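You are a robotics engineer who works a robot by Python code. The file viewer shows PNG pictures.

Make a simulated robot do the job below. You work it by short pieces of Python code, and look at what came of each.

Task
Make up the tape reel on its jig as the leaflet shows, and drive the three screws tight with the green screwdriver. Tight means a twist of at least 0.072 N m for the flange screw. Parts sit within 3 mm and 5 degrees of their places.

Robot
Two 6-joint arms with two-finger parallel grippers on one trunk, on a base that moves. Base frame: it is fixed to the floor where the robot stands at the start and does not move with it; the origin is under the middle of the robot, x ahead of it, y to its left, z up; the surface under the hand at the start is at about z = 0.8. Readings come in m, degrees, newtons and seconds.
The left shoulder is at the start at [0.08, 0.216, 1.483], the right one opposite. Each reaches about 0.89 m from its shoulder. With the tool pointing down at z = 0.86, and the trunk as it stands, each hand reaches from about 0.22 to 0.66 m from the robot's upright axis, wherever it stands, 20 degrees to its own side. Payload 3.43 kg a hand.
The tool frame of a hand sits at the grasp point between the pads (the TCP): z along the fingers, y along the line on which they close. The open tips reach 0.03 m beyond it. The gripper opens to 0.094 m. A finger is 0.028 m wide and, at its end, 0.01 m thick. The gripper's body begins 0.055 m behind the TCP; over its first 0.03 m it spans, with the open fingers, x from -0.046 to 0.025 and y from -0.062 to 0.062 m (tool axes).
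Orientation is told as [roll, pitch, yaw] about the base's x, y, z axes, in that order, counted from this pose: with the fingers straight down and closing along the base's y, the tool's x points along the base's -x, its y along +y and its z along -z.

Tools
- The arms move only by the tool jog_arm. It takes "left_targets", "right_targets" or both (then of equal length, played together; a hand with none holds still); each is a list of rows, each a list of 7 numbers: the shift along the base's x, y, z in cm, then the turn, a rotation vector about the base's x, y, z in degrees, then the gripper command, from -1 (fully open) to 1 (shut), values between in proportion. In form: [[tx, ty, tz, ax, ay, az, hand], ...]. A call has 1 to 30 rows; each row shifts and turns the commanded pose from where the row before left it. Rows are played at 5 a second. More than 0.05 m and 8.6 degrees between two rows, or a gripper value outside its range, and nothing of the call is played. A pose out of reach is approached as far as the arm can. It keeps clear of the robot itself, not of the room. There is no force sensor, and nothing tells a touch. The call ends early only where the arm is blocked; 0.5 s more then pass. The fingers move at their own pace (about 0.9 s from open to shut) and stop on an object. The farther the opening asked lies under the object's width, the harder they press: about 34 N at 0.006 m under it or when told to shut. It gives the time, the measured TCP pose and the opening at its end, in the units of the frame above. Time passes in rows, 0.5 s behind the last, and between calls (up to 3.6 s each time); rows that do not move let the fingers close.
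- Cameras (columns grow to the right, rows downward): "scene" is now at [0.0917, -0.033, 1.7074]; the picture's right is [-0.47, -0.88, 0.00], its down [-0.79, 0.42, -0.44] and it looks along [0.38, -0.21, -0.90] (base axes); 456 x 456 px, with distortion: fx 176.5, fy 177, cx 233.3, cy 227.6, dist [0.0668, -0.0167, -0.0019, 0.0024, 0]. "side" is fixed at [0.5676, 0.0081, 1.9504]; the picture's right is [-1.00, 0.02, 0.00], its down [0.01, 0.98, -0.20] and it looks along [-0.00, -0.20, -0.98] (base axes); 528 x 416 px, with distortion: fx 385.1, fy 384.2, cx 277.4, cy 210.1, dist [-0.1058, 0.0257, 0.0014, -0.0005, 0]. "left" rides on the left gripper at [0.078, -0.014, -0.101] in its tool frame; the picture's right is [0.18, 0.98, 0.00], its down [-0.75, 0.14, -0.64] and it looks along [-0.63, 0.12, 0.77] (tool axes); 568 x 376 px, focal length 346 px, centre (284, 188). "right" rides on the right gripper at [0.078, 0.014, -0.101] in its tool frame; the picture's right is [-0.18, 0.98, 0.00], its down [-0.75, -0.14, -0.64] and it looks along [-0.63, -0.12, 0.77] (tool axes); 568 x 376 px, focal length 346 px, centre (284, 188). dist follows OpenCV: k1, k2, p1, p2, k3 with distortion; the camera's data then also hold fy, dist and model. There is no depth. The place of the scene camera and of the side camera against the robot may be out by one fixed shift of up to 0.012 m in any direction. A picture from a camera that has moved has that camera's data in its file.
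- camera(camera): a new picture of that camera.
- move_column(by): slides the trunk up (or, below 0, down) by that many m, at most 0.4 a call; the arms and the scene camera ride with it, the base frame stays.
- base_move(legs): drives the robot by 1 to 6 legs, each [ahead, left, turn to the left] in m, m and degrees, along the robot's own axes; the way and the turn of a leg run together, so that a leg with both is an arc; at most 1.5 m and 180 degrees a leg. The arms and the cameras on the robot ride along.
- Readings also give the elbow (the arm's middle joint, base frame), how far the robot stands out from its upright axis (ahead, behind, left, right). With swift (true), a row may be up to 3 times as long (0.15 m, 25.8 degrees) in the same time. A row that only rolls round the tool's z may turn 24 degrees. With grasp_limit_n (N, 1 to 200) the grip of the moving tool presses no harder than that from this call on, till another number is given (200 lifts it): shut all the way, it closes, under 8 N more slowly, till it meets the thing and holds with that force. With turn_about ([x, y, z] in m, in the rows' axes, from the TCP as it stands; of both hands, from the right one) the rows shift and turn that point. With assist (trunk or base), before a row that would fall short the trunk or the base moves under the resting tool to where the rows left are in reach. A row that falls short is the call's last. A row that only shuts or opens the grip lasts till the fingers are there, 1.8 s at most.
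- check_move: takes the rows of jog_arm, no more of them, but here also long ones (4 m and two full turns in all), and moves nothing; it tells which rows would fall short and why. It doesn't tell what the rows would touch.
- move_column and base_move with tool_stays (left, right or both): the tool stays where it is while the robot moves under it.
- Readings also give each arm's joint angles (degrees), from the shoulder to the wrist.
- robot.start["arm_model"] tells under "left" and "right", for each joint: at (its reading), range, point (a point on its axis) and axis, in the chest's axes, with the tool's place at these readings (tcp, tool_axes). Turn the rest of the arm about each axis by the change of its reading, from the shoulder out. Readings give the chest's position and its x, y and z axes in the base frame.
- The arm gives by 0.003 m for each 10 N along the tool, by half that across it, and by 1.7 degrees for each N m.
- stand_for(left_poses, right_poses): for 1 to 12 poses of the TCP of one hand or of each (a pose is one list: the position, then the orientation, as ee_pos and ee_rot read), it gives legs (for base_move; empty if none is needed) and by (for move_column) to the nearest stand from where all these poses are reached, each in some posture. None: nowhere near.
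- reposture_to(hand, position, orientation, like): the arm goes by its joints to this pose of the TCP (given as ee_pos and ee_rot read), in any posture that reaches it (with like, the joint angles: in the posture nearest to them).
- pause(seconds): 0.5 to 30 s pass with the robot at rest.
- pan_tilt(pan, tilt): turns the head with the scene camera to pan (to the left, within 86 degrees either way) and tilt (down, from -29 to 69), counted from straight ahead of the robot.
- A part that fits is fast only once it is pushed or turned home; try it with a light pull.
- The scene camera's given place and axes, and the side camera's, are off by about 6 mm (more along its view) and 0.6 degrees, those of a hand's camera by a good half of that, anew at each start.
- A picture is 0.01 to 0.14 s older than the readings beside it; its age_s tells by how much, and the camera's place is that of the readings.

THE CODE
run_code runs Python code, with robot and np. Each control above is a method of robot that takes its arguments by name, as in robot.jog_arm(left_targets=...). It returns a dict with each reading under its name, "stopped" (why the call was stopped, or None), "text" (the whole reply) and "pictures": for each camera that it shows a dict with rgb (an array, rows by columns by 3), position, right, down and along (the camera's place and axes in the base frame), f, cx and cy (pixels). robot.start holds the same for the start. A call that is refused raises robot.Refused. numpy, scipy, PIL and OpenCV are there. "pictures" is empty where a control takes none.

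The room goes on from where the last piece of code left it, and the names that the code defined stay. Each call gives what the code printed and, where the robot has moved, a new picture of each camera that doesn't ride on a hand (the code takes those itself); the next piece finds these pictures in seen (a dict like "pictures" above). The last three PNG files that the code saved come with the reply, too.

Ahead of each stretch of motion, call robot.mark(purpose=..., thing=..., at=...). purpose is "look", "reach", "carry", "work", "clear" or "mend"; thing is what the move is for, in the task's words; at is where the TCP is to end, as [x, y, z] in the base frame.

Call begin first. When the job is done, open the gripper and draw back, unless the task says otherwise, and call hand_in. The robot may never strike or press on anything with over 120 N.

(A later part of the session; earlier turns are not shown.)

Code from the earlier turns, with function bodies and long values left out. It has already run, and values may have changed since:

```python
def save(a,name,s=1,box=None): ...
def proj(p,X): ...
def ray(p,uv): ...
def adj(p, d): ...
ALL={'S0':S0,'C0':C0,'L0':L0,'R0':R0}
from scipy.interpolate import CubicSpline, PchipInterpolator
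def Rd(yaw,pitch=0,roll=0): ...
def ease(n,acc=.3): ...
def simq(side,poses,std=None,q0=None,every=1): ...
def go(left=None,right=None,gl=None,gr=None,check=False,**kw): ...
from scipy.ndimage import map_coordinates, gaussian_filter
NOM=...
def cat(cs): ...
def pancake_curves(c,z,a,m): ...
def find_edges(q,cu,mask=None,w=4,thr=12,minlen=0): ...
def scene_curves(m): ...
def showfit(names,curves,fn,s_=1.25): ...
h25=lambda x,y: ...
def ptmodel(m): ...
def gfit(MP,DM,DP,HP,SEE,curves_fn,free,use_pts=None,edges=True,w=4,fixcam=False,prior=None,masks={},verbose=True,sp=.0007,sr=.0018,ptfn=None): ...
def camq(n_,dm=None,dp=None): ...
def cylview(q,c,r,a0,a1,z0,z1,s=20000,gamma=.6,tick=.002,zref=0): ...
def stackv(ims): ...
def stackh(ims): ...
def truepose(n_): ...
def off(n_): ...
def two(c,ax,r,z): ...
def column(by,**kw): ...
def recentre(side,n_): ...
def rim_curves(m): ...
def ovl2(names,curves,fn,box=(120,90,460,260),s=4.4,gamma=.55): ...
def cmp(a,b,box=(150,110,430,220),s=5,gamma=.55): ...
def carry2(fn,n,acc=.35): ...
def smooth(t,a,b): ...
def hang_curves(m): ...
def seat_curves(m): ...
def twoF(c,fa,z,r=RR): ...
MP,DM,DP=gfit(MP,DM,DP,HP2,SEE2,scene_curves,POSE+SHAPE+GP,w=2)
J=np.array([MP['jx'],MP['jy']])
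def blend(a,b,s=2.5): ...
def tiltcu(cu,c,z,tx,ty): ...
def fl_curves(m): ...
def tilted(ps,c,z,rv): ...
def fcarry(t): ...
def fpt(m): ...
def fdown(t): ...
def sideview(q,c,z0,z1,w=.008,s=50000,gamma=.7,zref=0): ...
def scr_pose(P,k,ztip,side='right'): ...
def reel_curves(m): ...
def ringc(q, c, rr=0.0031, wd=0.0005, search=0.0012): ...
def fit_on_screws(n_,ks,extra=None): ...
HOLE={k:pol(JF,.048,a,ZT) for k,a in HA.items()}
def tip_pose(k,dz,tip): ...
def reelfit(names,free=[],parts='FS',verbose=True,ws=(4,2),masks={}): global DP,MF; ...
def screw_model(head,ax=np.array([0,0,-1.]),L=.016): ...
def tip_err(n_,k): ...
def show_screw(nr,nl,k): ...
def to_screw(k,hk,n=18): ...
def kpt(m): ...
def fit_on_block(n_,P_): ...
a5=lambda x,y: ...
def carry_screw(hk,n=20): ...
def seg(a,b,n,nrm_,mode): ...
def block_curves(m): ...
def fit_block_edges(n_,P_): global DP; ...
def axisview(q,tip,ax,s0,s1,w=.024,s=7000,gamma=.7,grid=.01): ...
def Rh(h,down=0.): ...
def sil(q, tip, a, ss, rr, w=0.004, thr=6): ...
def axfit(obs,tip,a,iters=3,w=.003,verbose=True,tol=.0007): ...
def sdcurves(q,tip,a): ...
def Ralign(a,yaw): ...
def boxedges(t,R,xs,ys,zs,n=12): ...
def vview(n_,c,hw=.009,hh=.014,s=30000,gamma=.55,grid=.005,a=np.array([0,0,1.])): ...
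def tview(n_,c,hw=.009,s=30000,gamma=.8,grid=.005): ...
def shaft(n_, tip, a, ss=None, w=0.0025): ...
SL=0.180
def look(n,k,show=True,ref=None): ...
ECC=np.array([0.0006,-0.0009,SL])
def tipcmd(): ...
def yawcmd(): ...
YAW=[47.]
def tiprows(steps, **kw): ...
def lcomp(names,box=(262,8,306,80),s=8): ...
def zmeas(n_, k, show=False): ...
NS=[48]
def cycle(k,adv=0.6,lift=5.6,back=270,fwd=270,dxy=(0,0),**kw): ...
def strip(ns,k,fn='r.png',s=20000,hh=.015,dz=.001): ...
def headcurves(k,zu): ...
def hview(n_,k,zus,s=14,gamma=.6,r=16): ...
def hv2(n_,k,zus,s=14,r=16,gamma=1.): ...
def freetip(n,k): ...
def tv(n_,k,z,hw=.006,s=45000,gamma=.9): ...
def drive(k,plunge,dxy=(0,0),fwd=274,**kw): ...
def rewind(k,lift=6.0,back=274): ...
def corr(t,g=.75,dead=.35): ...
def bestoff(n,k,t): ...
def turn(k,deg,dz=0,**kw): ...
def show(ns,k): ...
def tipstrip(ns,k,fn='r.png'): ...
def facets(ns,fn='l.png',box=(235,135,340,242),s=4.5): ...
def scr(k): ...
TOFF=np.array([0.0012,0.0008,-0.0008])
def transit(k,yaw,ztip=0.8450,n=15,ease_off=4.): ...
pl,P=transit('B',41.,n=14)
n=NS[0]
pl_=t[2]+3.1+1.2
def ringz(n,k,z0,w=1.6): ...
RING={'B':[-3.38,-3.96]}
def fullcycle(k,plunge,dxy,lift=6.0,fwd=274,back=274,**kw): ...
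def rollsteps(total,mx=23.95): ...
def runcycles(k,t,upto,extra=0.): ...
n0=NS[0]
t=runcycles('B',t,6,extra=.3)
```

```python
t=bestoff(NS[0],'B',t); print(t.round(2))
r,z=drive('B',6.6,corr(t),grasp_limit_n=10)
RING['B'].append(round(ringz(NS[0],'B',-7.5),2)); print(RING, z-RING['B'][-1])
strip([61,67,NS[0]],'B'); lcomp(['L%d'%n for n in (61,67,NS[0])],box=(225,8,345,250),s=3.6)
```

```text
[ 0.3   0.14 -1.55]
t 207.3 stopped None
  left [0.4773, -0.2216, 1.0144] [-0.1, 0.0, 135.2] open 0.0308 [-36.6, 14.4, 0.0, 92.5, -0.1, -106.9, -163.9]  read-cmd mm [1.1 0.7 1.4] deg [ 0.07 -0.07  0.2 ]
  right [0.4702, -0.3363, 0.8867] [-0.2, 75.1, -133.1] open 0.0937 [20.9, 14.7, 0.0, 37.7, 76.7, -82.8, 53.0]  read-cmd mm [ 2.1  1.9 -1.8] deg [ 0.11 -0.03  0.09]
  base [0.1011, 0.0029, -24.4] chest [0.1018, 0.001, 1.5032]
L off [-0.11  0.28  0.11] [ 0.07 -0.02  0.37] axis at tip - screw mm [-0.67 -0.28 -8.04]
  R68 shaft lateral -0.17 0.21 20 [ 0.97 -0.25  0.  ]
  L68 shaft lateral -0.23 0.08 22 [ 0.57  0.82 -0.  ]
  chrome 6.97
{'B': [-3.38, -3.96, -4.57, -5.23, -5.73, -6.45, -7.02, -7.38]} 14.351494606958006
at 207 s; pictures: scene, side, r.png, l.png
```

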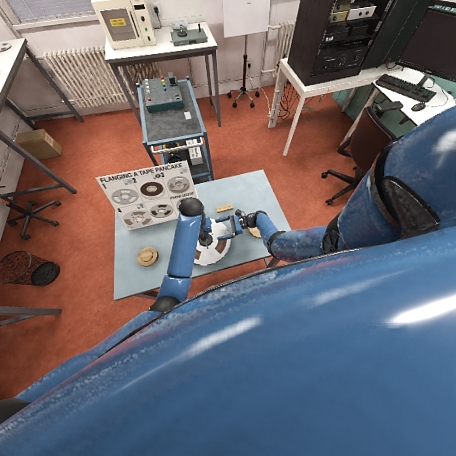

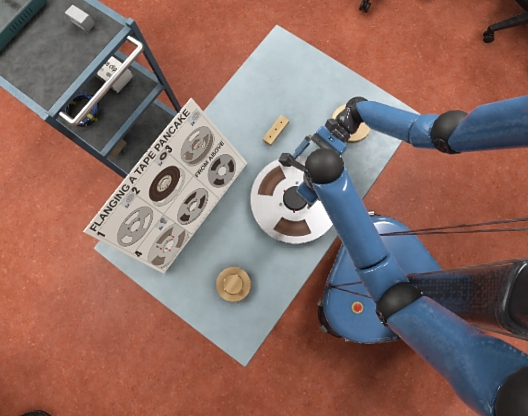

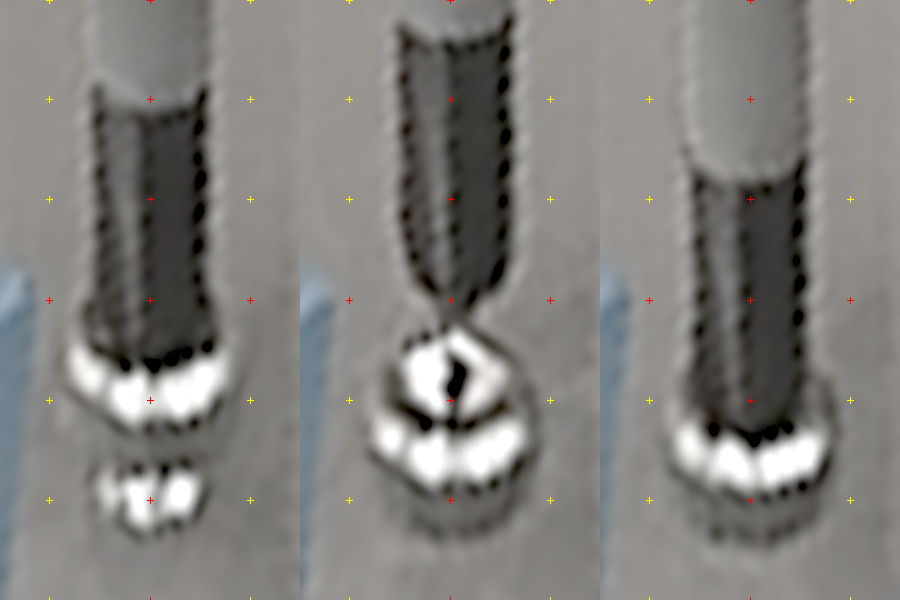

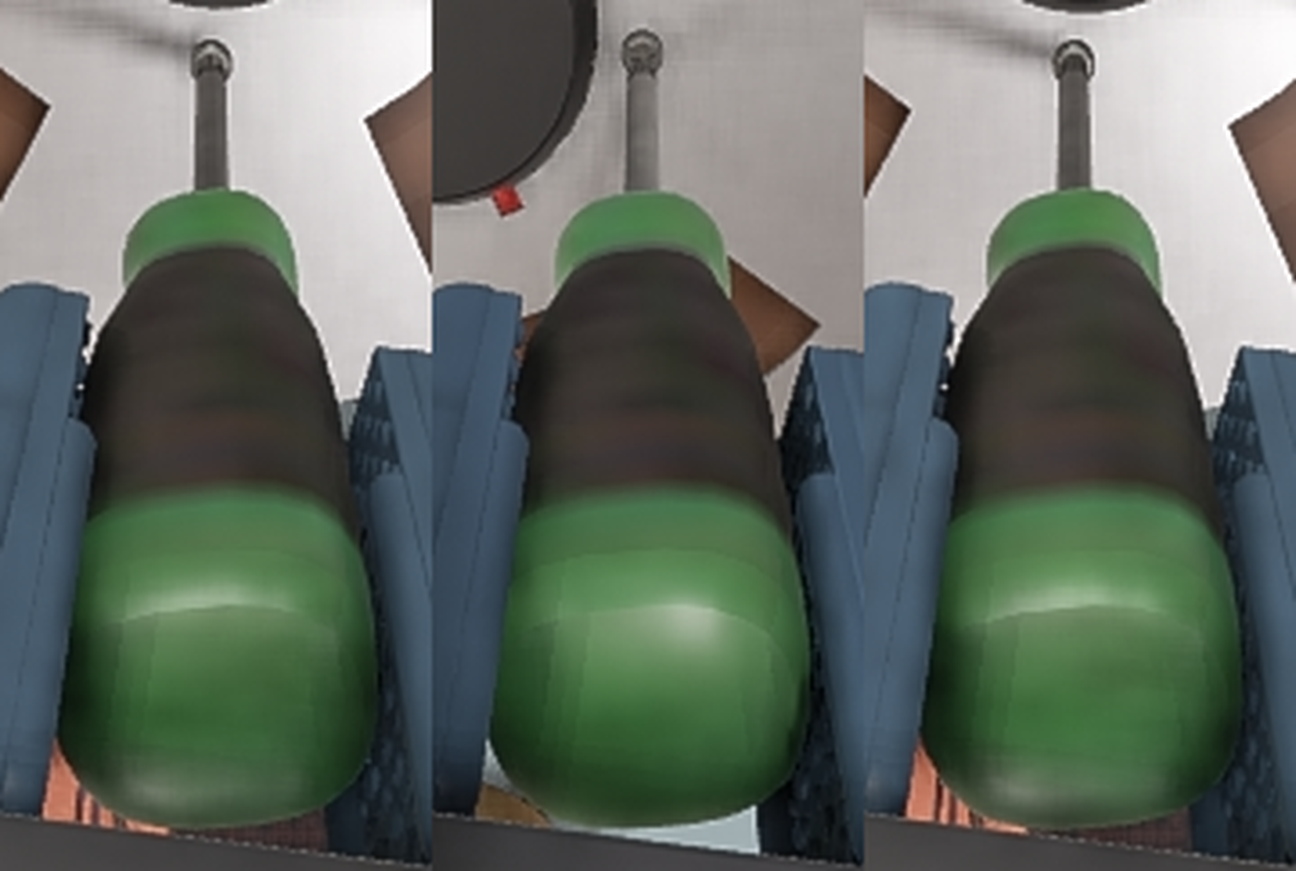

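```python
def rewind2(k,lift=6.2,back=180,ease_off=4.):
    r=tiprows([(0,0,0,ease_off),(0,0,lift*.62,0),(0,0,lift*.38,0)]+[(0,0,0,d) for d in rollsteps(back)])
    NS[0]+=1; look(NS[0],k,show=False); return freetip(NS[0],k)
t=rewind2('B'); n0=NS[0]; t=bestoff(n0,'B',t); print(t.round(2))
assert np.linalg.norm(t[:2])<2.2
r,z=drive('B',6.2+1.1,corr(t),fwd=79)
print('ring',ringz(NS[0],'B',-7.5),z)
strip([68,n0,NS[0]],'B'); lcomp(['L%d'%n for n in (68,n0,NS[0])],box=(225,8,345,250),s=3.6)
```

```text
t 210.2 stopped None
  left [0.4811, -0.2218, 1.0172] [0.2, 0.2, -41.2] open 0.0309 [-36.2, 14.9, 0.0, 92.7, -0.1, -107.8, 19.4]  read-cmd mm [ 2.8 -0.  -2. ] deg [ 0.28  0.02 -0.2 ]
  right [0.4706, -0.3366, 0.8864] [-0.3, 75.1, -133.2] open 0.0937 [20.9, 14.7, 0.0, 37.8, 76.7, -82.8, 53.0]  read-cmd mm [ 2.5  1.6 -2.1] deg [ 0.13 -0.01  0.09]
  base [0.1011, 0.0029, -24.4] chest [0.1025, 0.0005, 1.5021]
L off [ 2.03 -0.16 -1.11] [ 0.27  0.06 -0.13] axis at tip - screw mm [ 3.32  0.41 -3.06]
  R69 shaft lateral 1.73 0.35 10 [ 0.97 -0.25  0.  ]
  L69 shaft lateral -1.2 0.08 21 [-0.52 -0.85  0.  ]
free tip - screw (mm) [ 2.27  0.13 -3.06] lateral 2.17 depth 0.69 chrome 13.08 chrome-z 16.15
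[ 1.94  0.22 -3.06]
t 212.0 stopped None
  left [0.4776, -0.2209, 1.0117] [-0.2, -0.1, -119.7] open 0.0342 [-36.3, 14.6, 0.0, 92.1, 0.2, -106.8, -58.9]  read-cmd mm [ 1.3  2.3 -0.2] deg [0.01 0.22 0.3 ]
  right [0.4703, -0.3366, 0.8866] [-0.2, 75.1, -133.2] open 0.0937 [20.9, 14.7, 0.0, 37.8, 76.7, -82.8, 53.0]  read-cmd mm [ 2.2  1.6 -1.9] deg [ 0.11 -0.03 -0.01]
  base [0.101, 0.0029, -24.4] chest [0.1009, -0.0001, 1.502]
L off [1.04 0.48 0.11] [-0.08  0.32  0.84] axis at tip - screw mm [-0.51 -1.48 -9.13]
  R70 shaft lateral 0.13 0.15 21 [ 0.97 -0.25  0.  ]
  L70 shaft lateral -0.36 0.08 22 [-0.94  0.34  0.  ]
  chrome 6.87
ring -7.380156284288401 6.868532920106488
at 212 s; pictures: scene, side, r.png, l.png
```

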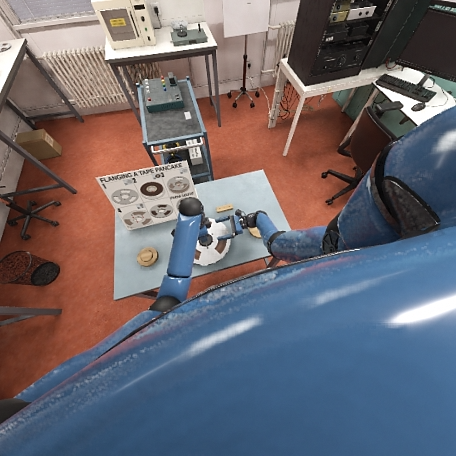

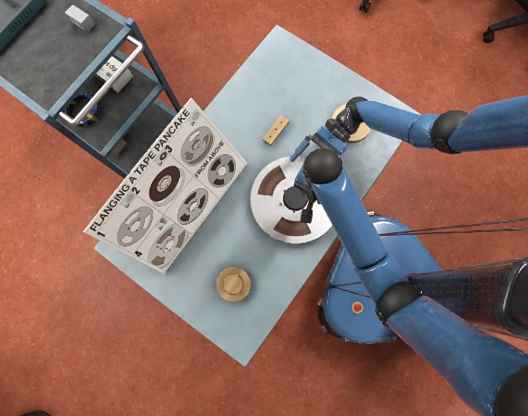

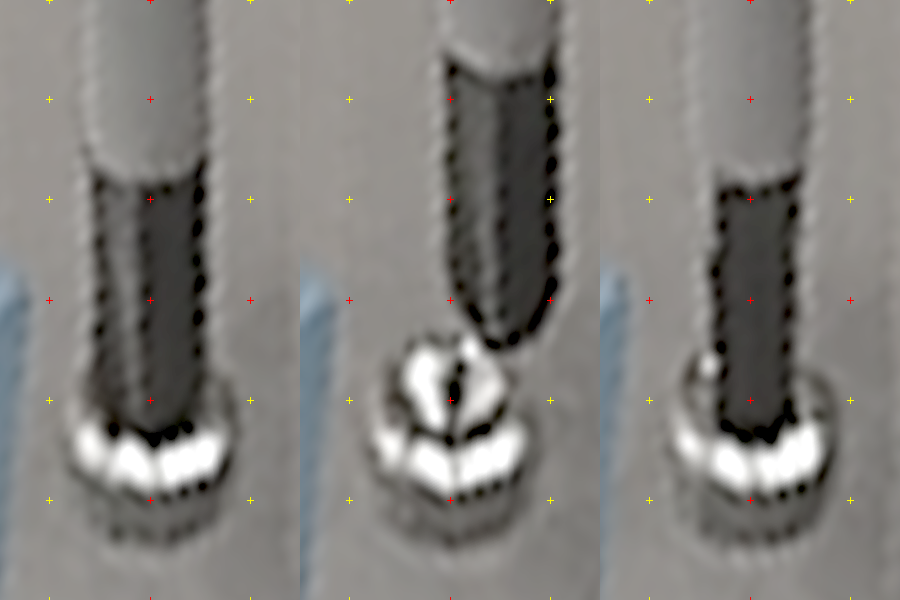

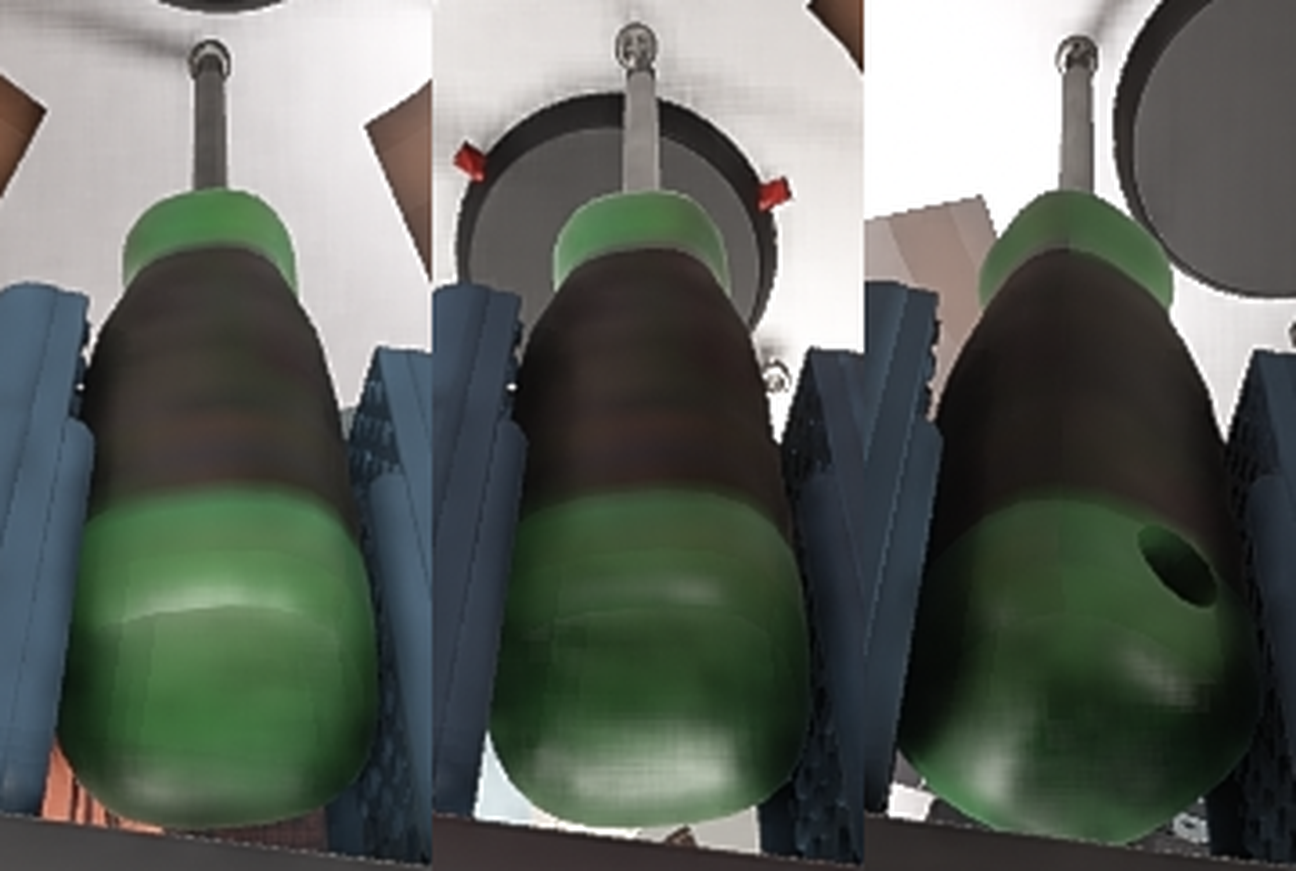

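```python
def holetwist(n,uv0=None,r=0.0152):
    P_=ALL['L%d'%n]; q=adj(NOM['left'],DM['left']); 
    v=ray(q,uv0)[0]; o=q['position']-[0.0004,0,0]
    ts=np.arange(.06,.16,.00002); X=o+ts[:,None]*v; i=np.argmax(np.hypot(X[:,0],X[:,1])<r)
    return np.degrees(np.arctan2(X[i,0],X[i,1])),X[i]
print(holetwist(70,(311.9,165.5)),holetwist(70,(311.9,165.5),.0145))
tipstrip([68,69,70],'B'); save(ALL['L70']['rgb'],'l.png',6,(230,120,350,250))
```

```text
(np.float64(66.71889135085327), array([ 0.014 ,  0.006 , -0.0155])) (np.float64(64.21698187490287), array([ 0.0131,  0.0063, -0.0142]))
at 212 s; pictures: r.png, l.png
```

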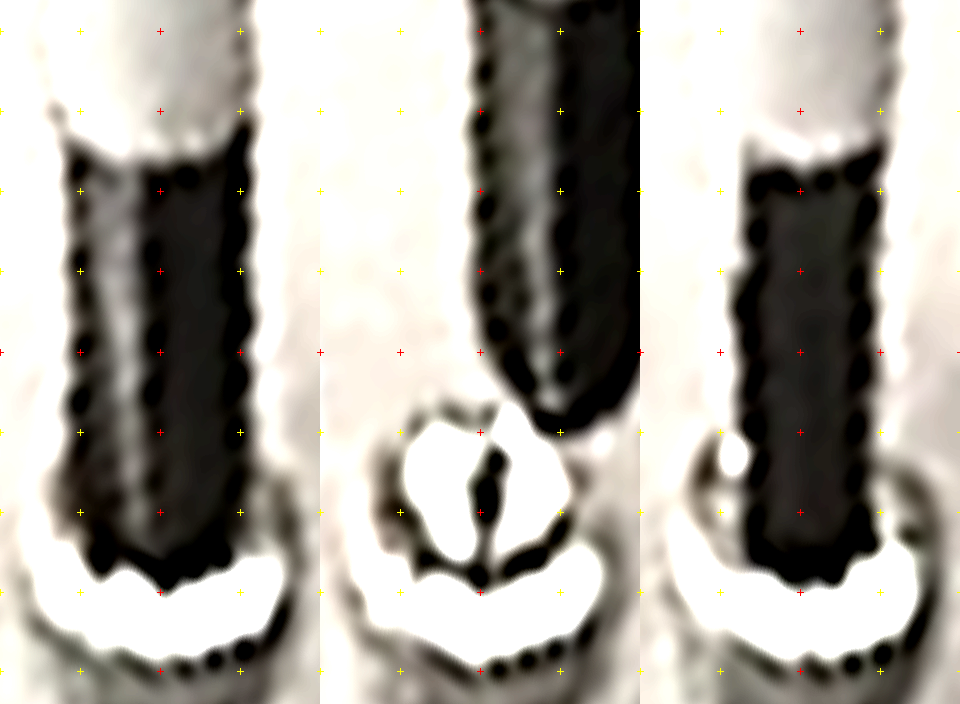

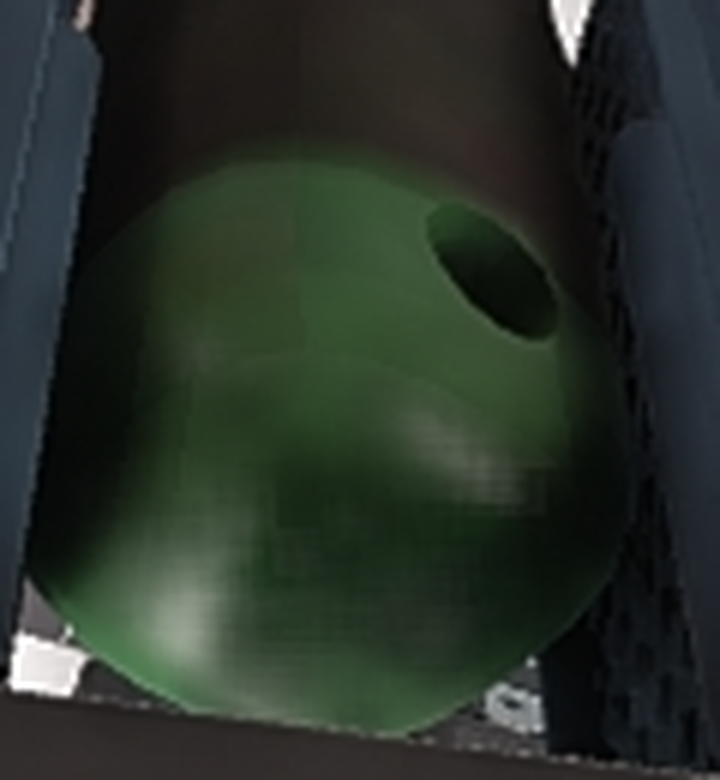

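```python
print(tipcmd(),YAW)
TOFF=np.array([0.0012,0.0006,-0.0003])
pl,P=transit('A',-13.,n=15)
print(np.round([np.r_[t,y,np.hypot(*(t[:2]-J[:2]))] for t,y in P],4)); print(simq('left',pl,every=4).round(1))
assert max(abs(P[i+1][1]-P[i][1]) for i in range(len(P)-1))<8.5
robot.mark(purpose='reach',thing='flange screw',at=[float(v) for v in pl[-1][0]])
r=go(left=pl,gl=1.0,grasp_limit_n=15); YAW[0]=-13.
NS[0]+=1; n=NS[0]; look(n,'A',show=False); t=freetip(n,'A')
strip([n],'A',dz=.006,s=28000); save(ALL['L%d'%n]['rgb'],'l.png',2); save(ALL['R%d'%n]['rgb'],'f.png',5,(140,20,340,190))
```

```text
[ 0.4758 -0.2222  0.8319] [np.float64(-120.00000000000009)]
[[   0.4758   -0.2222    0.8319 -116.        0.0484]
 [   0.4758   -0.2222    0.8359 -116.        0.0484]
 [   0.4758   -0.2222    0.8419 -116.        0.0484]
 [   0.4772   -0.2224    0.847  -113.3742    0.0472]
 [   0.4812   -0.2228    0.8512 -106.7254    0.0438]
 [   0.487    -0.2235    0.8535  -99.0481    0.039 ]
 [   0.4936   -0.2242    0.8544  -91.3707    0.0338]
 [   0.5003   -0.225     0.8552  -83.6934    0.0293]
 [   0.507    -0.2257    0.8557  -76.016     0.0257]
 [   0.5137   -0.2265    0.856   -68.3387    0.0236]
 [   0.5204   -0.2272    0.856   -60.6613    0.0233]
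 [   0.5271   -0.228     0.8557  -52.984     0.0249]
 [   0.5338   -0.2287    0.8553  -45.3066    0.0281]
 [   0.5405   -0.2295    0.8547  -37.6293    0.0324]
 [   0.5471   -0.2302    0.8536  -29.9519    0.0374]
 [   0.5529   -0.2309    0.8515  -22.2746    0.0421]
 [   0.5569   -0.2313    0.8487  -15.6258    0.0455]
 [   0.5583   -0.2315    0.8453  -13.        0.0467]]
[[ -36.7   14.6    0.    92.2    0.  -106.8  -54.9    0.     8.2]
 [ -36.1   15.7    0.    94.2    0.  -109.8  -46.2    0.     5.2]
 [ -33.4   18.2    0.    91.2    0.  -109.5  -18.2    0.     5.5]
 [ -30.8   20.9    0.    87.2    0.  -108.1    9.9    0.     6.9]
 [ -28.8   23.1    0.    82.5    0.  -105.7   37.6    0.     9.3]
 [ -28.7   23.2    0.    81.8    0.  -105.    40.1    0.    10. ]]
t 216.6 stopped None
  left [0.5603, -0.2288, 1.0262] [-0.3, 0.2, -13.2] open 0.0339 [-28.4, 23.2, 0.0, 81.9, 0.3, -105.1, 39.6]  read-cmd mm [1.2 1.9 0.9] deg [-0.25  0.26 -0.2 ]
  right [0.4707, -0.3366, 0.8864] [-0.2, 75.1, -133.3] open 0.0937 [20.9, 14.7, 0.0, 37.8, 76.7, -82.8, 53.0]  read-cmd mm [ 2.6  1.6 -2.1] deg [ 0.11 -0.03 -0.11]
  base [0.1011, 0.0029, -24.4] chest [0.1007, 0.0001, 1.5027]
L off [ 1.08  1.5  -0.38] [-0.17  0.34 -0.06] axis at tip - screw mm [-0.39  1.11  3.72]
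  R71 shaft lateral -1.58 0.05 13 [ 0.8  -0.61  0.  ]
  L71 shaft lateral -1.03 0.03 22 [-0.07 -1.    0.  ]
free tip - screw (mm) [-1.18  0.37  3.73] lateral -1.16 depth -0.42 chrome 20.75 chrome-z 17.01
at 217 s; pictures: scene, side, r.png, l.png, f.png
```

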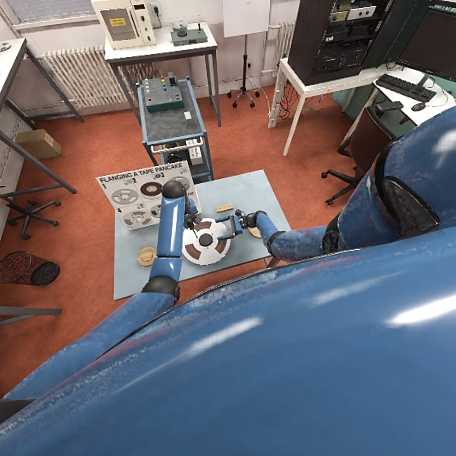

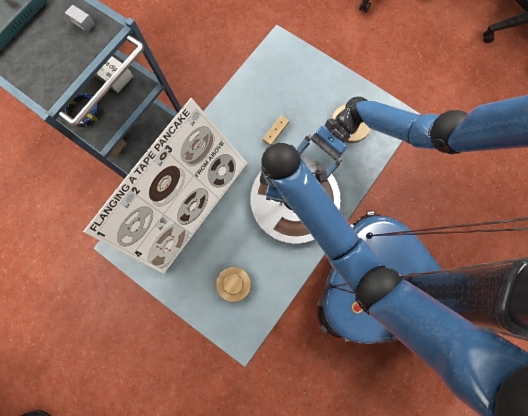

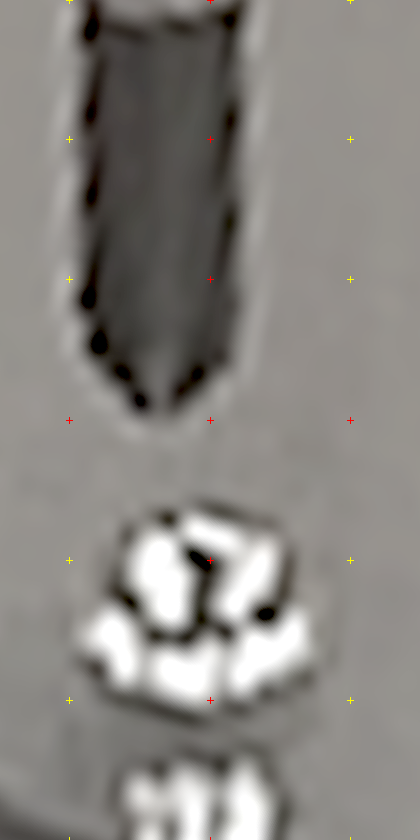

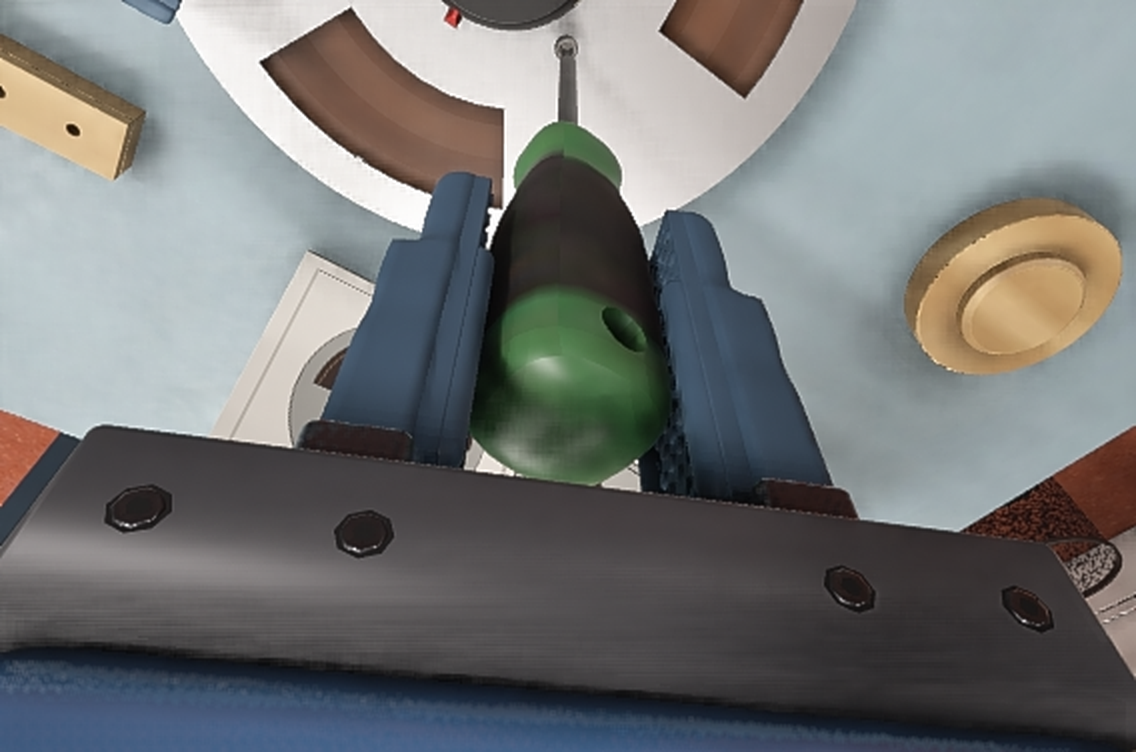

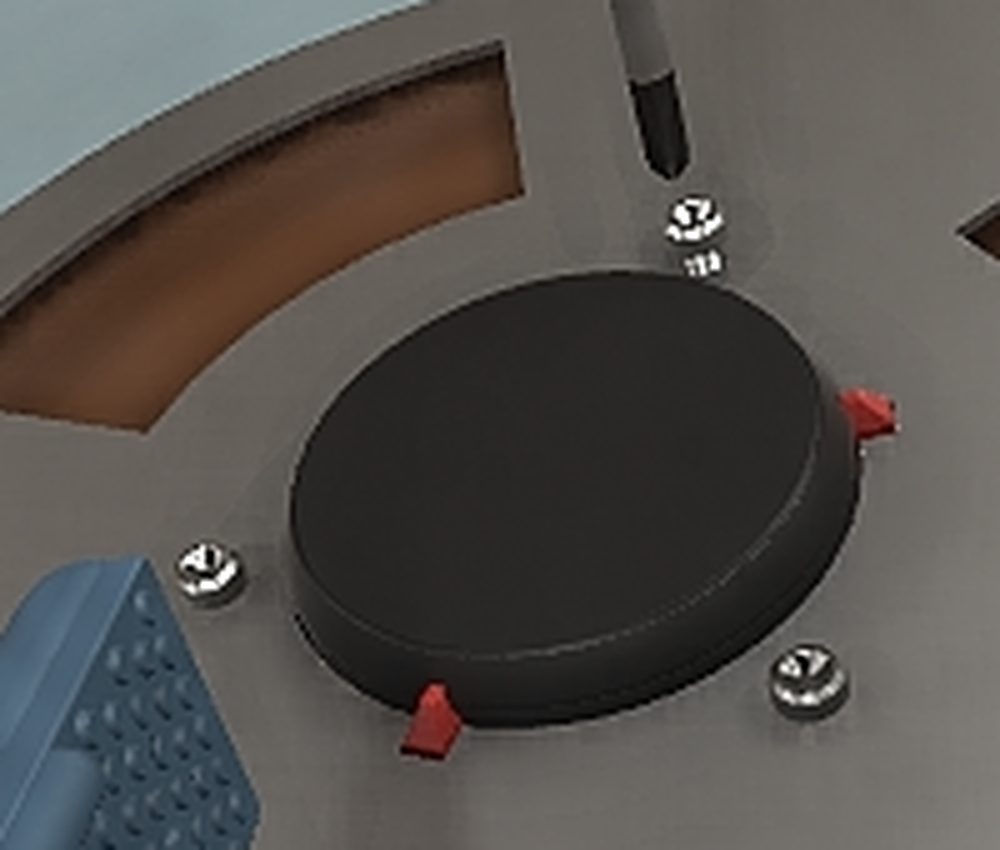

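```python
SL=0.1778; ECC=np.array([0.0007,-0.0003,SL])
save(np.hstack([tview('L71',scr('A')*[1,1,0]+[0,0,.8392],grid=.0045),tview('L60',scr('A')*[1,1,0]+[0,0,.8392],grid=.0045),tview('L43',scr('A')*[1,1,0]+[0,0,.8392],grid=.0045),tview('L43',scr('C')*[1,1,0]+[0,0,.8392],grid=.0045)]),'l.png')
strip([60,67,71],'A',dz=-.002,s=28000,hh=.009)
t=freetip(71,'A'); print(bestoff(71,'A',t))
```

```text
free tip - screw (mm) [-1.13  0.98  5.93] lateral -1.49 depth 0.10 chrome 20.75 chrome-z 14.82
[-1.1147  0.9721  5.9291]
at 217 s; pictures: r.png
```

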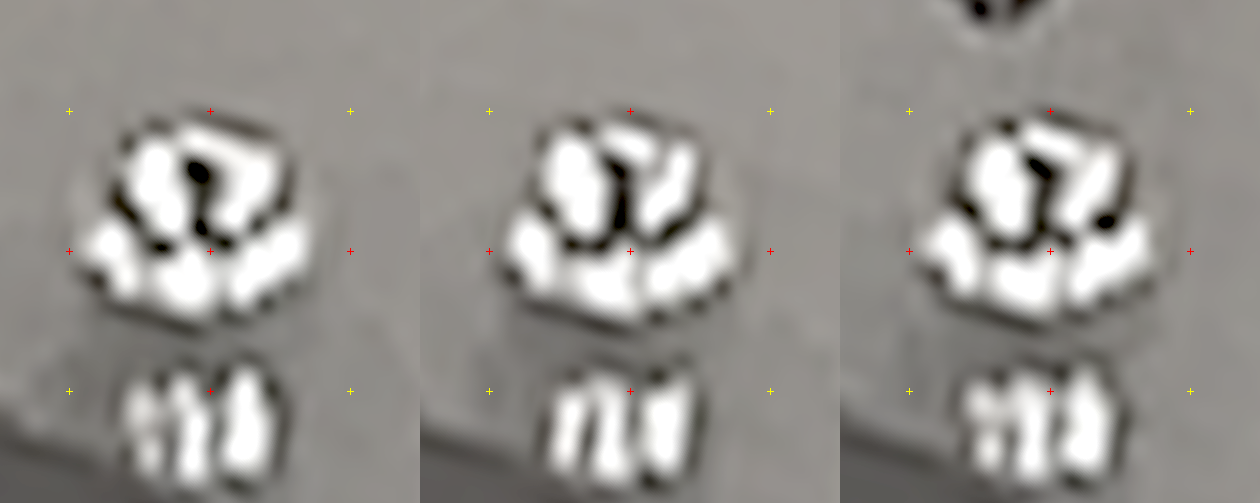

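```python
HOLE['A']=np.array(HOLE['A'],float); HOLE['A'][:2]+=[-.00028,.00021]
t=bestoff(71,'A',freetip(71,'A')); print(t.round(2))
RING['A']=[round(ringz(71,'A',-3.1),2)]
robot.mark(purpose='work',thing='flange screw',at=[0.5592,-0.2307,0.838+SL])
c_=corr(t,.8,.2)
r=tiprows([(c_[0],c_[1],-2.5,0),(0,0,-3.2,0),(0,0,-2.8,0),(0,0,-1.9,0)]+[(0,0,0,d) for d in rollsteps(-200)])
NS[0]+=1; n=NS[0]; look(n,'A',show=False); z=zmeas('R%d'%n,'A'); RING['A'].append(round(ringz(n,'A',-3.5),2)); print(z,RING['A'],z-RING['A'][-1])
strip([71,n],'A',dz=.003); lcomp(['L71','L%d'%n],box=(225,8,345,250),s=3.6)
```

```text
free tip - screw (mm) [-0.85  0.77  5.93] lateral -1.14 depth 0.10 chrome 20.67 chrome-z 14.74
[-0.92  0.83  5.93]
t 220.0 stopped None
  left [0.5605, -0.2317, 1.0159] [0.0, -0.3, 147.1] open 0.0339 [-28.5, 23.2, 0.0, 80.0, 0.1, -103.4, -160.0]  read-cmd mm [ 2.2 -0.3  1. ] deg [0.16 0.25 0.1 ]
  right [0.4704, -0.3366, 0.8865] [-0.3, 75.1, -133.3] open 0.0937 [20.9, 14.7, 0.0, 37.8, 76.7, -82.8, 53.0]  read-cmd mm [ 2.3  1.6 -2. ] deg [ 0.13 -0.01 -0.01]
  base [0.1011, 0.0029, -24.4] chest [0.1003, 0.0001, 1.5027]
L off [ 0.96 -0.05  1.07] [0.24 0.21 0.29] axis at tip - screw mm [-0.6  -0.05 -3.02]
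  R72 shaft lateral 0.07 0.08 13 [ 0.8 -0.6  0. ]
  L72 shaft lateral -0.27 0.1 19 [ 0.39  0.92 -0.  ]
10.911210767065498 [-3.06, -3.27] 14.181210767065497
at 220 s; pictures: scene, side, r.png, l.png
```

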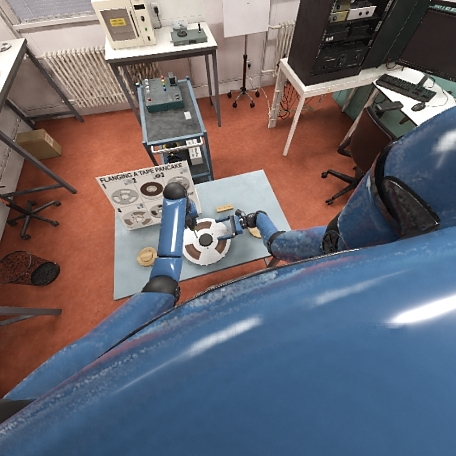

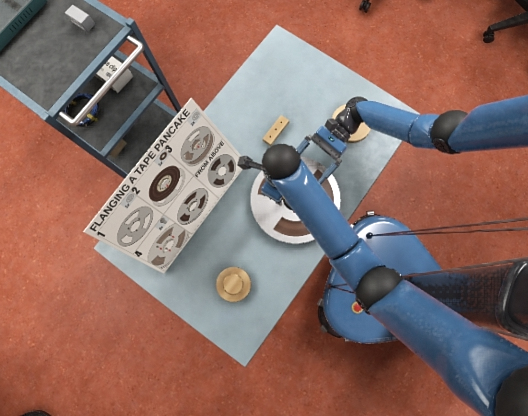

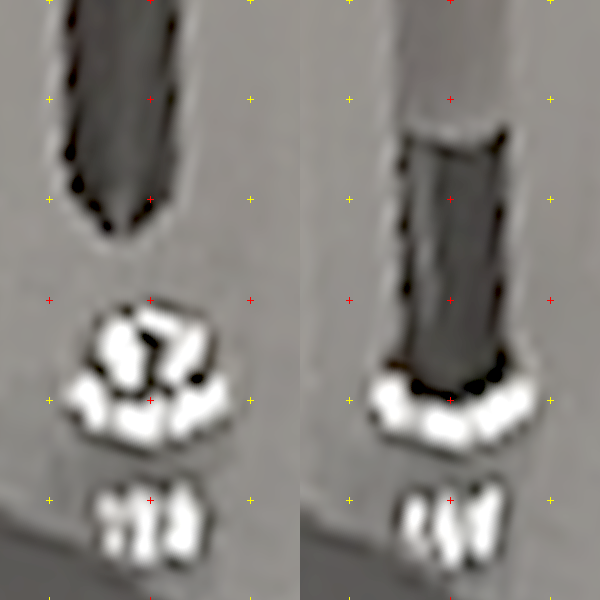

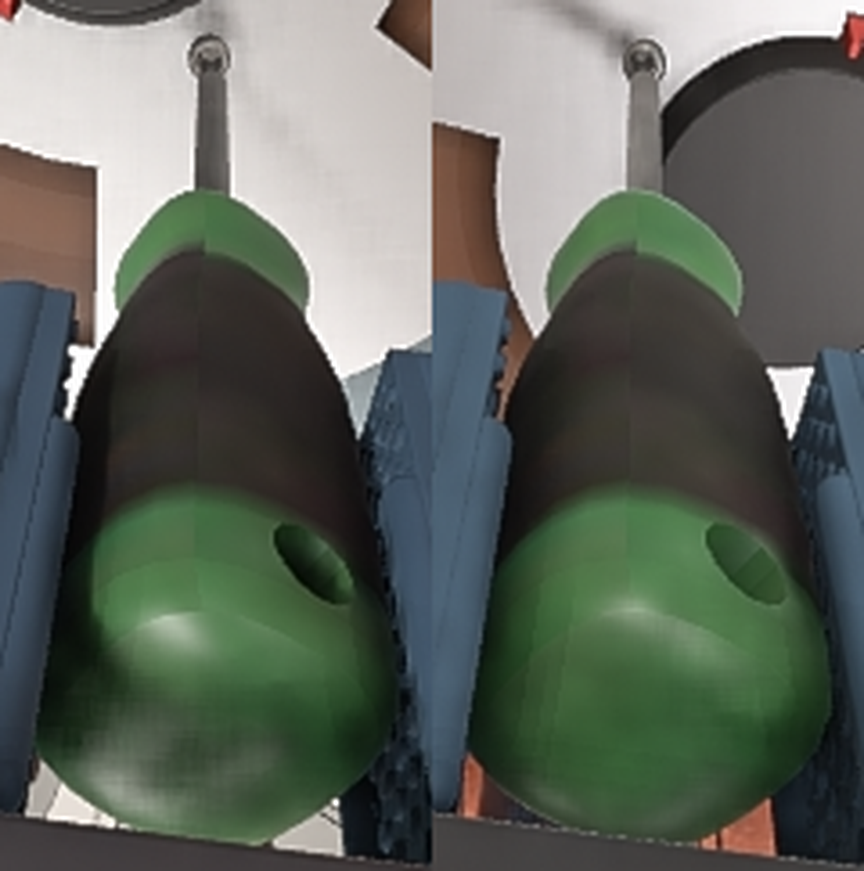

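```python
def runcycles(k,t,upto,extra=0.):
    while len(RING[k])-1<upto:
        t=bestoff(NS[0],k,t); print('>> stroke',len(RING[k]),'tip',t.round(2))
        if np.linalg.norm(t[:2])>2.3: print('tip far off'); return t
        r,t=fullcycle(k,6.6+extra,corr(t)); extra=0
        z=ringz(NS[0],k,RING[k][-1]-.5); RING[k].append(round(z,2)); print('   ring',RING[k])
        if r['stopped'] or not .3<RING[k][-2]-z<.9: print('odd advance'); return t
    return t
t=rewind('A',lift=6.5); n0=NS[0]; print('ring',ringz(n0,'A',-3.4))
t=runcycles('A',t,6,extra=0.)
strip(range(n0,NS[0]+1),'A',s=16000); lcomp(['L%d'%n for n in range(n0,NS[0]+1)],s=5)
```

```text
t 223.4 stopped None
  left [0.5608, -0.2306, 1.0212] [0.1, 0.1, 60.9] open 0.0339 [-28.5, 23.3, 0.0, 80.9, 0.1, -104.2, 113.8]  read-cmd mm [ 1.7  0.2 -0.2] deg [-0.04  0.14 -0.1 ]
  right [0.4707, -0.3367, 0.8863] [-0.4, 75.1, -133.3] open 0.0937 [20.9, 14.7, 0.0, 37.8, 76.7, -82.8, 53.0]  read-cmd mm [ 2.6  1.5 -2.2] deg [0.14 0.01 0.09]
  base [0.1011, 0.0029, -24.4] chest [0.1007, -0.0001, 1.5027]
L off [ 1.2   0.13 -0.26] [-0.01  0.18  0.12] axis at tip - screw mm [ 0.58 -0.01  2.14]
  R73 shaft lateral 0.6 0.15 12 [ 0.8 -0.6  0. ]
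  L73 shaft lateral 0.73 0.14 17 [ 0.95 -0.3   0.  ]
free tip - screw (mm) [ 0.51 -0.77  2.14] lateral 0.87 depth -0.30 chrome 16.04 chrome-z 13.9
ring -3.3478765878984658
>> stroke 2 tip [ 0.37 -0.66  2.14]
t 229.7 stopped None
  left [0.5626, -0.2288, 1.0202] [0.3, 0.0, 61.0] open 0.0339 [-28.3, 23.3, 0.0, 80.7, 0.3, -104.2, 113.7]  read-cmd mm [ 3.8  1.5 -0.6] deg [0.15 0.26 0.  ]
  right [0.4706, -0.3366, 0.8865] [-0.3, 75.0, -133.3] open 0.0937 [20.9, 14.7, 0.0, 37.8, 76.7, -82.8, 53.0]  read-cmd mm [ 2.5  1.6 -2. ] deg [ 0.05  0.06 -0.01]
  base [0.1011, 0.0029, -24.4] chest [0.1005, 0.0002, 1.5027]
L off [ 1.93  1.37 -0.59] [0.12 0.4  0.06] axis at tip - screw mm [0.34 2.15 1.21]
  R74 shaft lateral -1.03 0.06 13 [ 0.8 -0.6  0. ]
  L74 shaft lateral -0.19 0.13 18 [ 0.96 -0.3   0.  ]
free tip - screw (mm) [0.27 1.39 1.21] lateral -0.63 depth 1.27 chrome 16.63 chrome-z 15.42
   ring [-3.06, -3.27, -3.98]
>> stroke 3 tip [0.03 1.57 1.21]
t 235.8 stopped None
  left [0.5608, -0.2296, 1.019] [-0.1, 0.2, 61.1] open 0.0339 [-28.4, 23.0, 0.0, 81.0, 0.2, -103.8, 114.0]  read-cmd mm [ 2.   1.9 -1.2] deg [-0.22  0.01  0.1 ]
  right [0.4706, -0.3366, 0.8864] [-0.3, 75.0, -133.3] open 0.0937 [20.9, 14.7, 0.0, 37.8, 76.7, -82.8, 53.0]  read-cmd mm [ 2.5  1.6 -2.1] deg [ 0.05  0.06 -0.01]
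  base [0.1011, 0.0029, -24.4] chest [0.1006, 0.0002, 1.5027]
L off [ 1.29  2.12 -0.88] [-0.15  0.13  0.16] axis at tip - screw mm [0.54 0.88 0.32]
  R75 shaft lateral -0.24 0.07 14 [ 0.8 -0.6  0. ]
  L75 shaft lateral 0.08 0.13 20 [ 0.95 -0.31  0.  ]
free tip - screw (mm) [0.46 0.12 0.32] lateral 0.30 depth 0.37 chrome 15.02 chrome-z 14.7
   ring [-3.06, -3.27, -3.98, -4.44]
>> stroke 4 tip [0.11 0.38 0.32]
t 242.1 stopped None
  left [0.5618, -0.232, 1.0189] [0.0, -0.2, 61.0] open 0.0339 [-28.6, 23.3, 0.0, 80.5, 0.0, -103.9, 113.8]  read-cmd mm [ 3.1 -0.3 -0.7] deg [ 0.17 -0.1   0.  ]
  right [0.4707, -0.3367, 0.8863] [-0.4, 75.1, -133.3] open 0.0937 [20.9, 14.7, 0.0, 37.8, 76.7, -82.8, 53.0]  read-cmd mm [ 2.6  1.5 -2.2] deg [0.14 0.01 0.09]
  base [0.1011, 0.0029, -24.4] chest [0.1007, -0.0, 1.5027]
L off [ 1.6   0.39 -0.2 ] [0.15 0.09 0.06] axis at tip - screw mm [ 0.88 -0.23  0.4 ]
  R76 shaft lateral 0.76 0.08 13 [ 0.8 -0.6  0. ]
  L76 shaft lateral 0.64 0.23 22 [ 0.95 -0.3   0.  ]
free tip - screw (mm) [ 0.8  -0.99  0.4 ] lateral 1.24 depth -0.30 chrome 14.42 chrome-z 14.01
   ring [-3.06, -3.27, -3.98, -4.44, -5.07]
>> stroke 5 tip [ 0.5  -0.76  0.4 ]
t 248.3 stopped None
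  left [0.5603, -0.2298, 1.0175] [0.3, 0.0, 61.1] open 0.0339 [-28.5, 23.2, 0.0, 80.5, 0.2, -104.0, 113.9]  read-cmd mm [ 1.9  1.4 -1.5] deg [0.15 0.26 0.1 ]
  right [0.4706, -0.3366, 0.8864] [-0.3, 75.1, -133.3] open 0.0937 [20.9, 14.7, 0.0, 37.8, 76.7, -82.8, 53.0]  read-cmd mm [ 2.5  1.6 -2.1] deg [ 0.13 -0.01 -0.01]
  base [0.1011, 0.0029, -24.4] chest [0.1006, 0.0001, 1.5027]
L off [ 1.84  0.98 -0.29] [0.16 0.34 0.16] axis at tip - screw mm [-0.05  0.96 -0.28]
  R77 shaft lateral -0.7 0.08 13 [ 0.8 -0.6  0. ]
  L77 shaft lateral -0.45 0.2 22 [ 0.95 -0.3   0.  ]
free tip - screw (mm) [-0.12  0.2  -0.29] lateral -0.22 depth 0.09 chrome 14.02 chrome-z 14.3
   ring [-3.06, -3.27, -3.98, -4.44, -5.07, -5.78]
>> stroke 6 tip [-0.42  0.43 -0.29]
t 254.5 stopped None
  left [0.5595, -0.2307, 1.0183] [-0.1, 0.2, 61.1] open 0.0339 [-28.6, 22.9, 0.0, 80.9, 0.0, -103.7, 114.1]  read-cmd mm [ 0.8  0.8 -0.1] deg [-0.22  0.01  0.1 ]
  right [0.4706, -0.3366, 0.8864] [-0.3, 75.2, -133.2] open 0.0937 [20.9, 14.7, 0.0, 37.8, 76.7, -82.8, 53.0]  read-cmd mm [ 2.5  1.6 -2.1] deg [ 0.2  -0.08  0.09]
  base [0.1011, 0.0029, -24.4] chest [0.1006, 0.0002, 1.5027]
L off [ 0.31  1.48 -0.2 ] [-0.1   0.08  0.25] axis at tip - screw mm [-0.46  0.34 -0.8 ]
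  R78 shaft lateral -0.77 0.06 14 [ 0.8 -0.6  0. ]
  L78 shaft lateral -0.76 0.09 22 [ 0.95 -0.32  0.  ]
free tip - screw (mm) [-0.53 -0.42 -0.79] lateral -0.17 depth -0.66 chrome 13.04 chrome-z 13.83
   ring [-3.06, -3.27, -3.98, -4.44, -5.07, -5.78, -6.41]
at 255 s; pictures: scene, side, r.png, l.png
```

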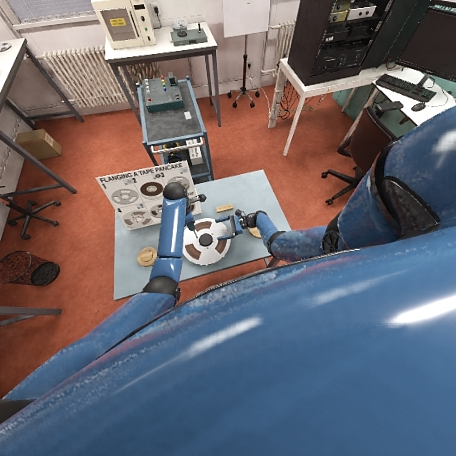

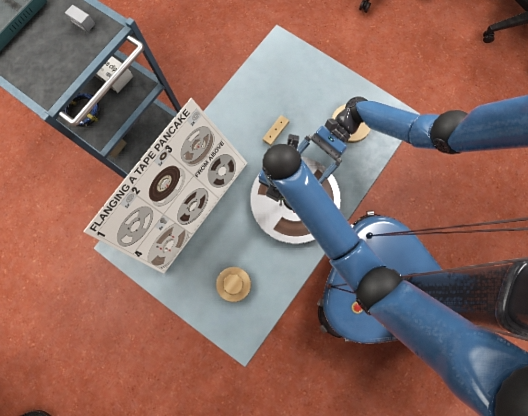

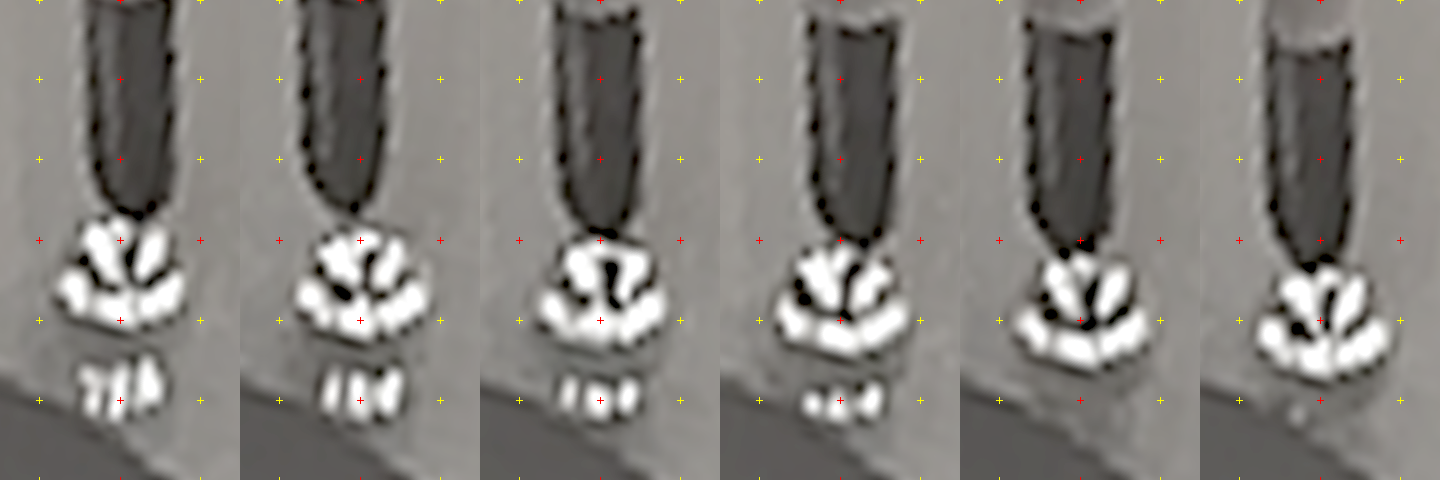

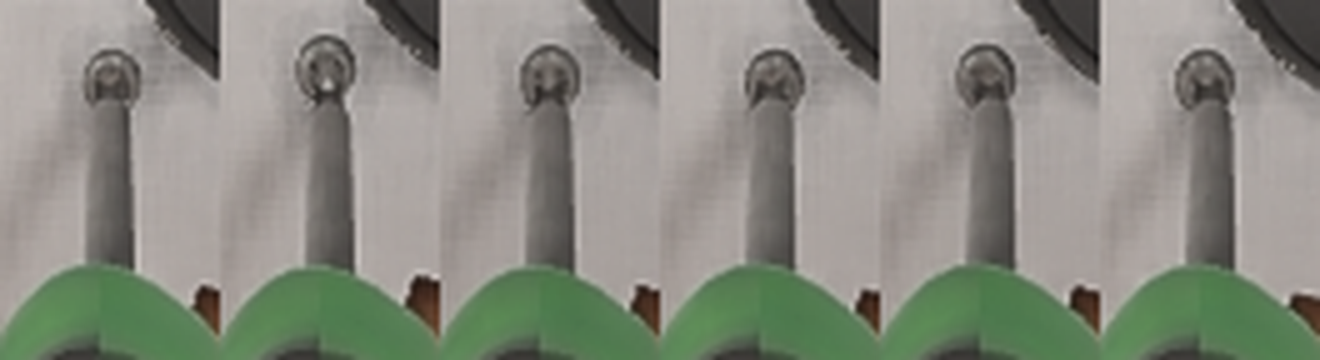

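```python
t=bestoff(NS[0],'A',t); print(t.round(2))
r,z=drive('A',6.6,corr(t),grasp_limit_n=10)
RING['A'].append(round(ringz(NS[0],'A',-7.0),2)); print(RING['A'], z-RING['A'][-1])
strip([72,78,NS[0]],'A'); lcomp(['L%d'%n for n in (72,78,NS[0])],box=(225,8,345,250),s=3.6)
```

```text
[-0.93 -0.12 -0.79]
t 258.1 stopped None
  left [0.5611, -0.2305, 1.012] [0.5, -0.1, 146.8] open 0.0339 [-28.3, 23.0, 0.0, 79.6, 0.4, -102.6, -160.5]  read-cmd mm [2.5 1.5 0.2] deg [-0.36  0.36 -0.2 ]
  right [0.4703, -0.3365, 0.8866] [-0.2, 75.2, -133.2] open 0.0937 [20.9, 14.7, 0.0, 37.7, 76.7, -82.8, 53.0]  read-cmd mm [ 2.2  1.7 -1.9] deg [ 0.18 -0.1  -0.01]
  base [0.1011, 0.0029, -24.4] chest [0.1006, 0.0009, 1.502]
L off [1.71 1.81 0.39] [-0.23  0.33  0.07] axis at tip - screw mm [ 0.04 -0.27 -6.81]
  R79 shaft lateral 0.08 0.09 12 [ 0.8  -0.61  0.  ]
  L79 shaft lateral 0.12 0.12 19 [ 0.37  0.93 -0.  ]
  chrome 7.36
[-3.06, -3.27, -3.98, -4.44, -5.07, -5.78, -6.41, -6.74] 14.095148282388358
at 258 s; pictures: scene, side, r.png, l.png
```

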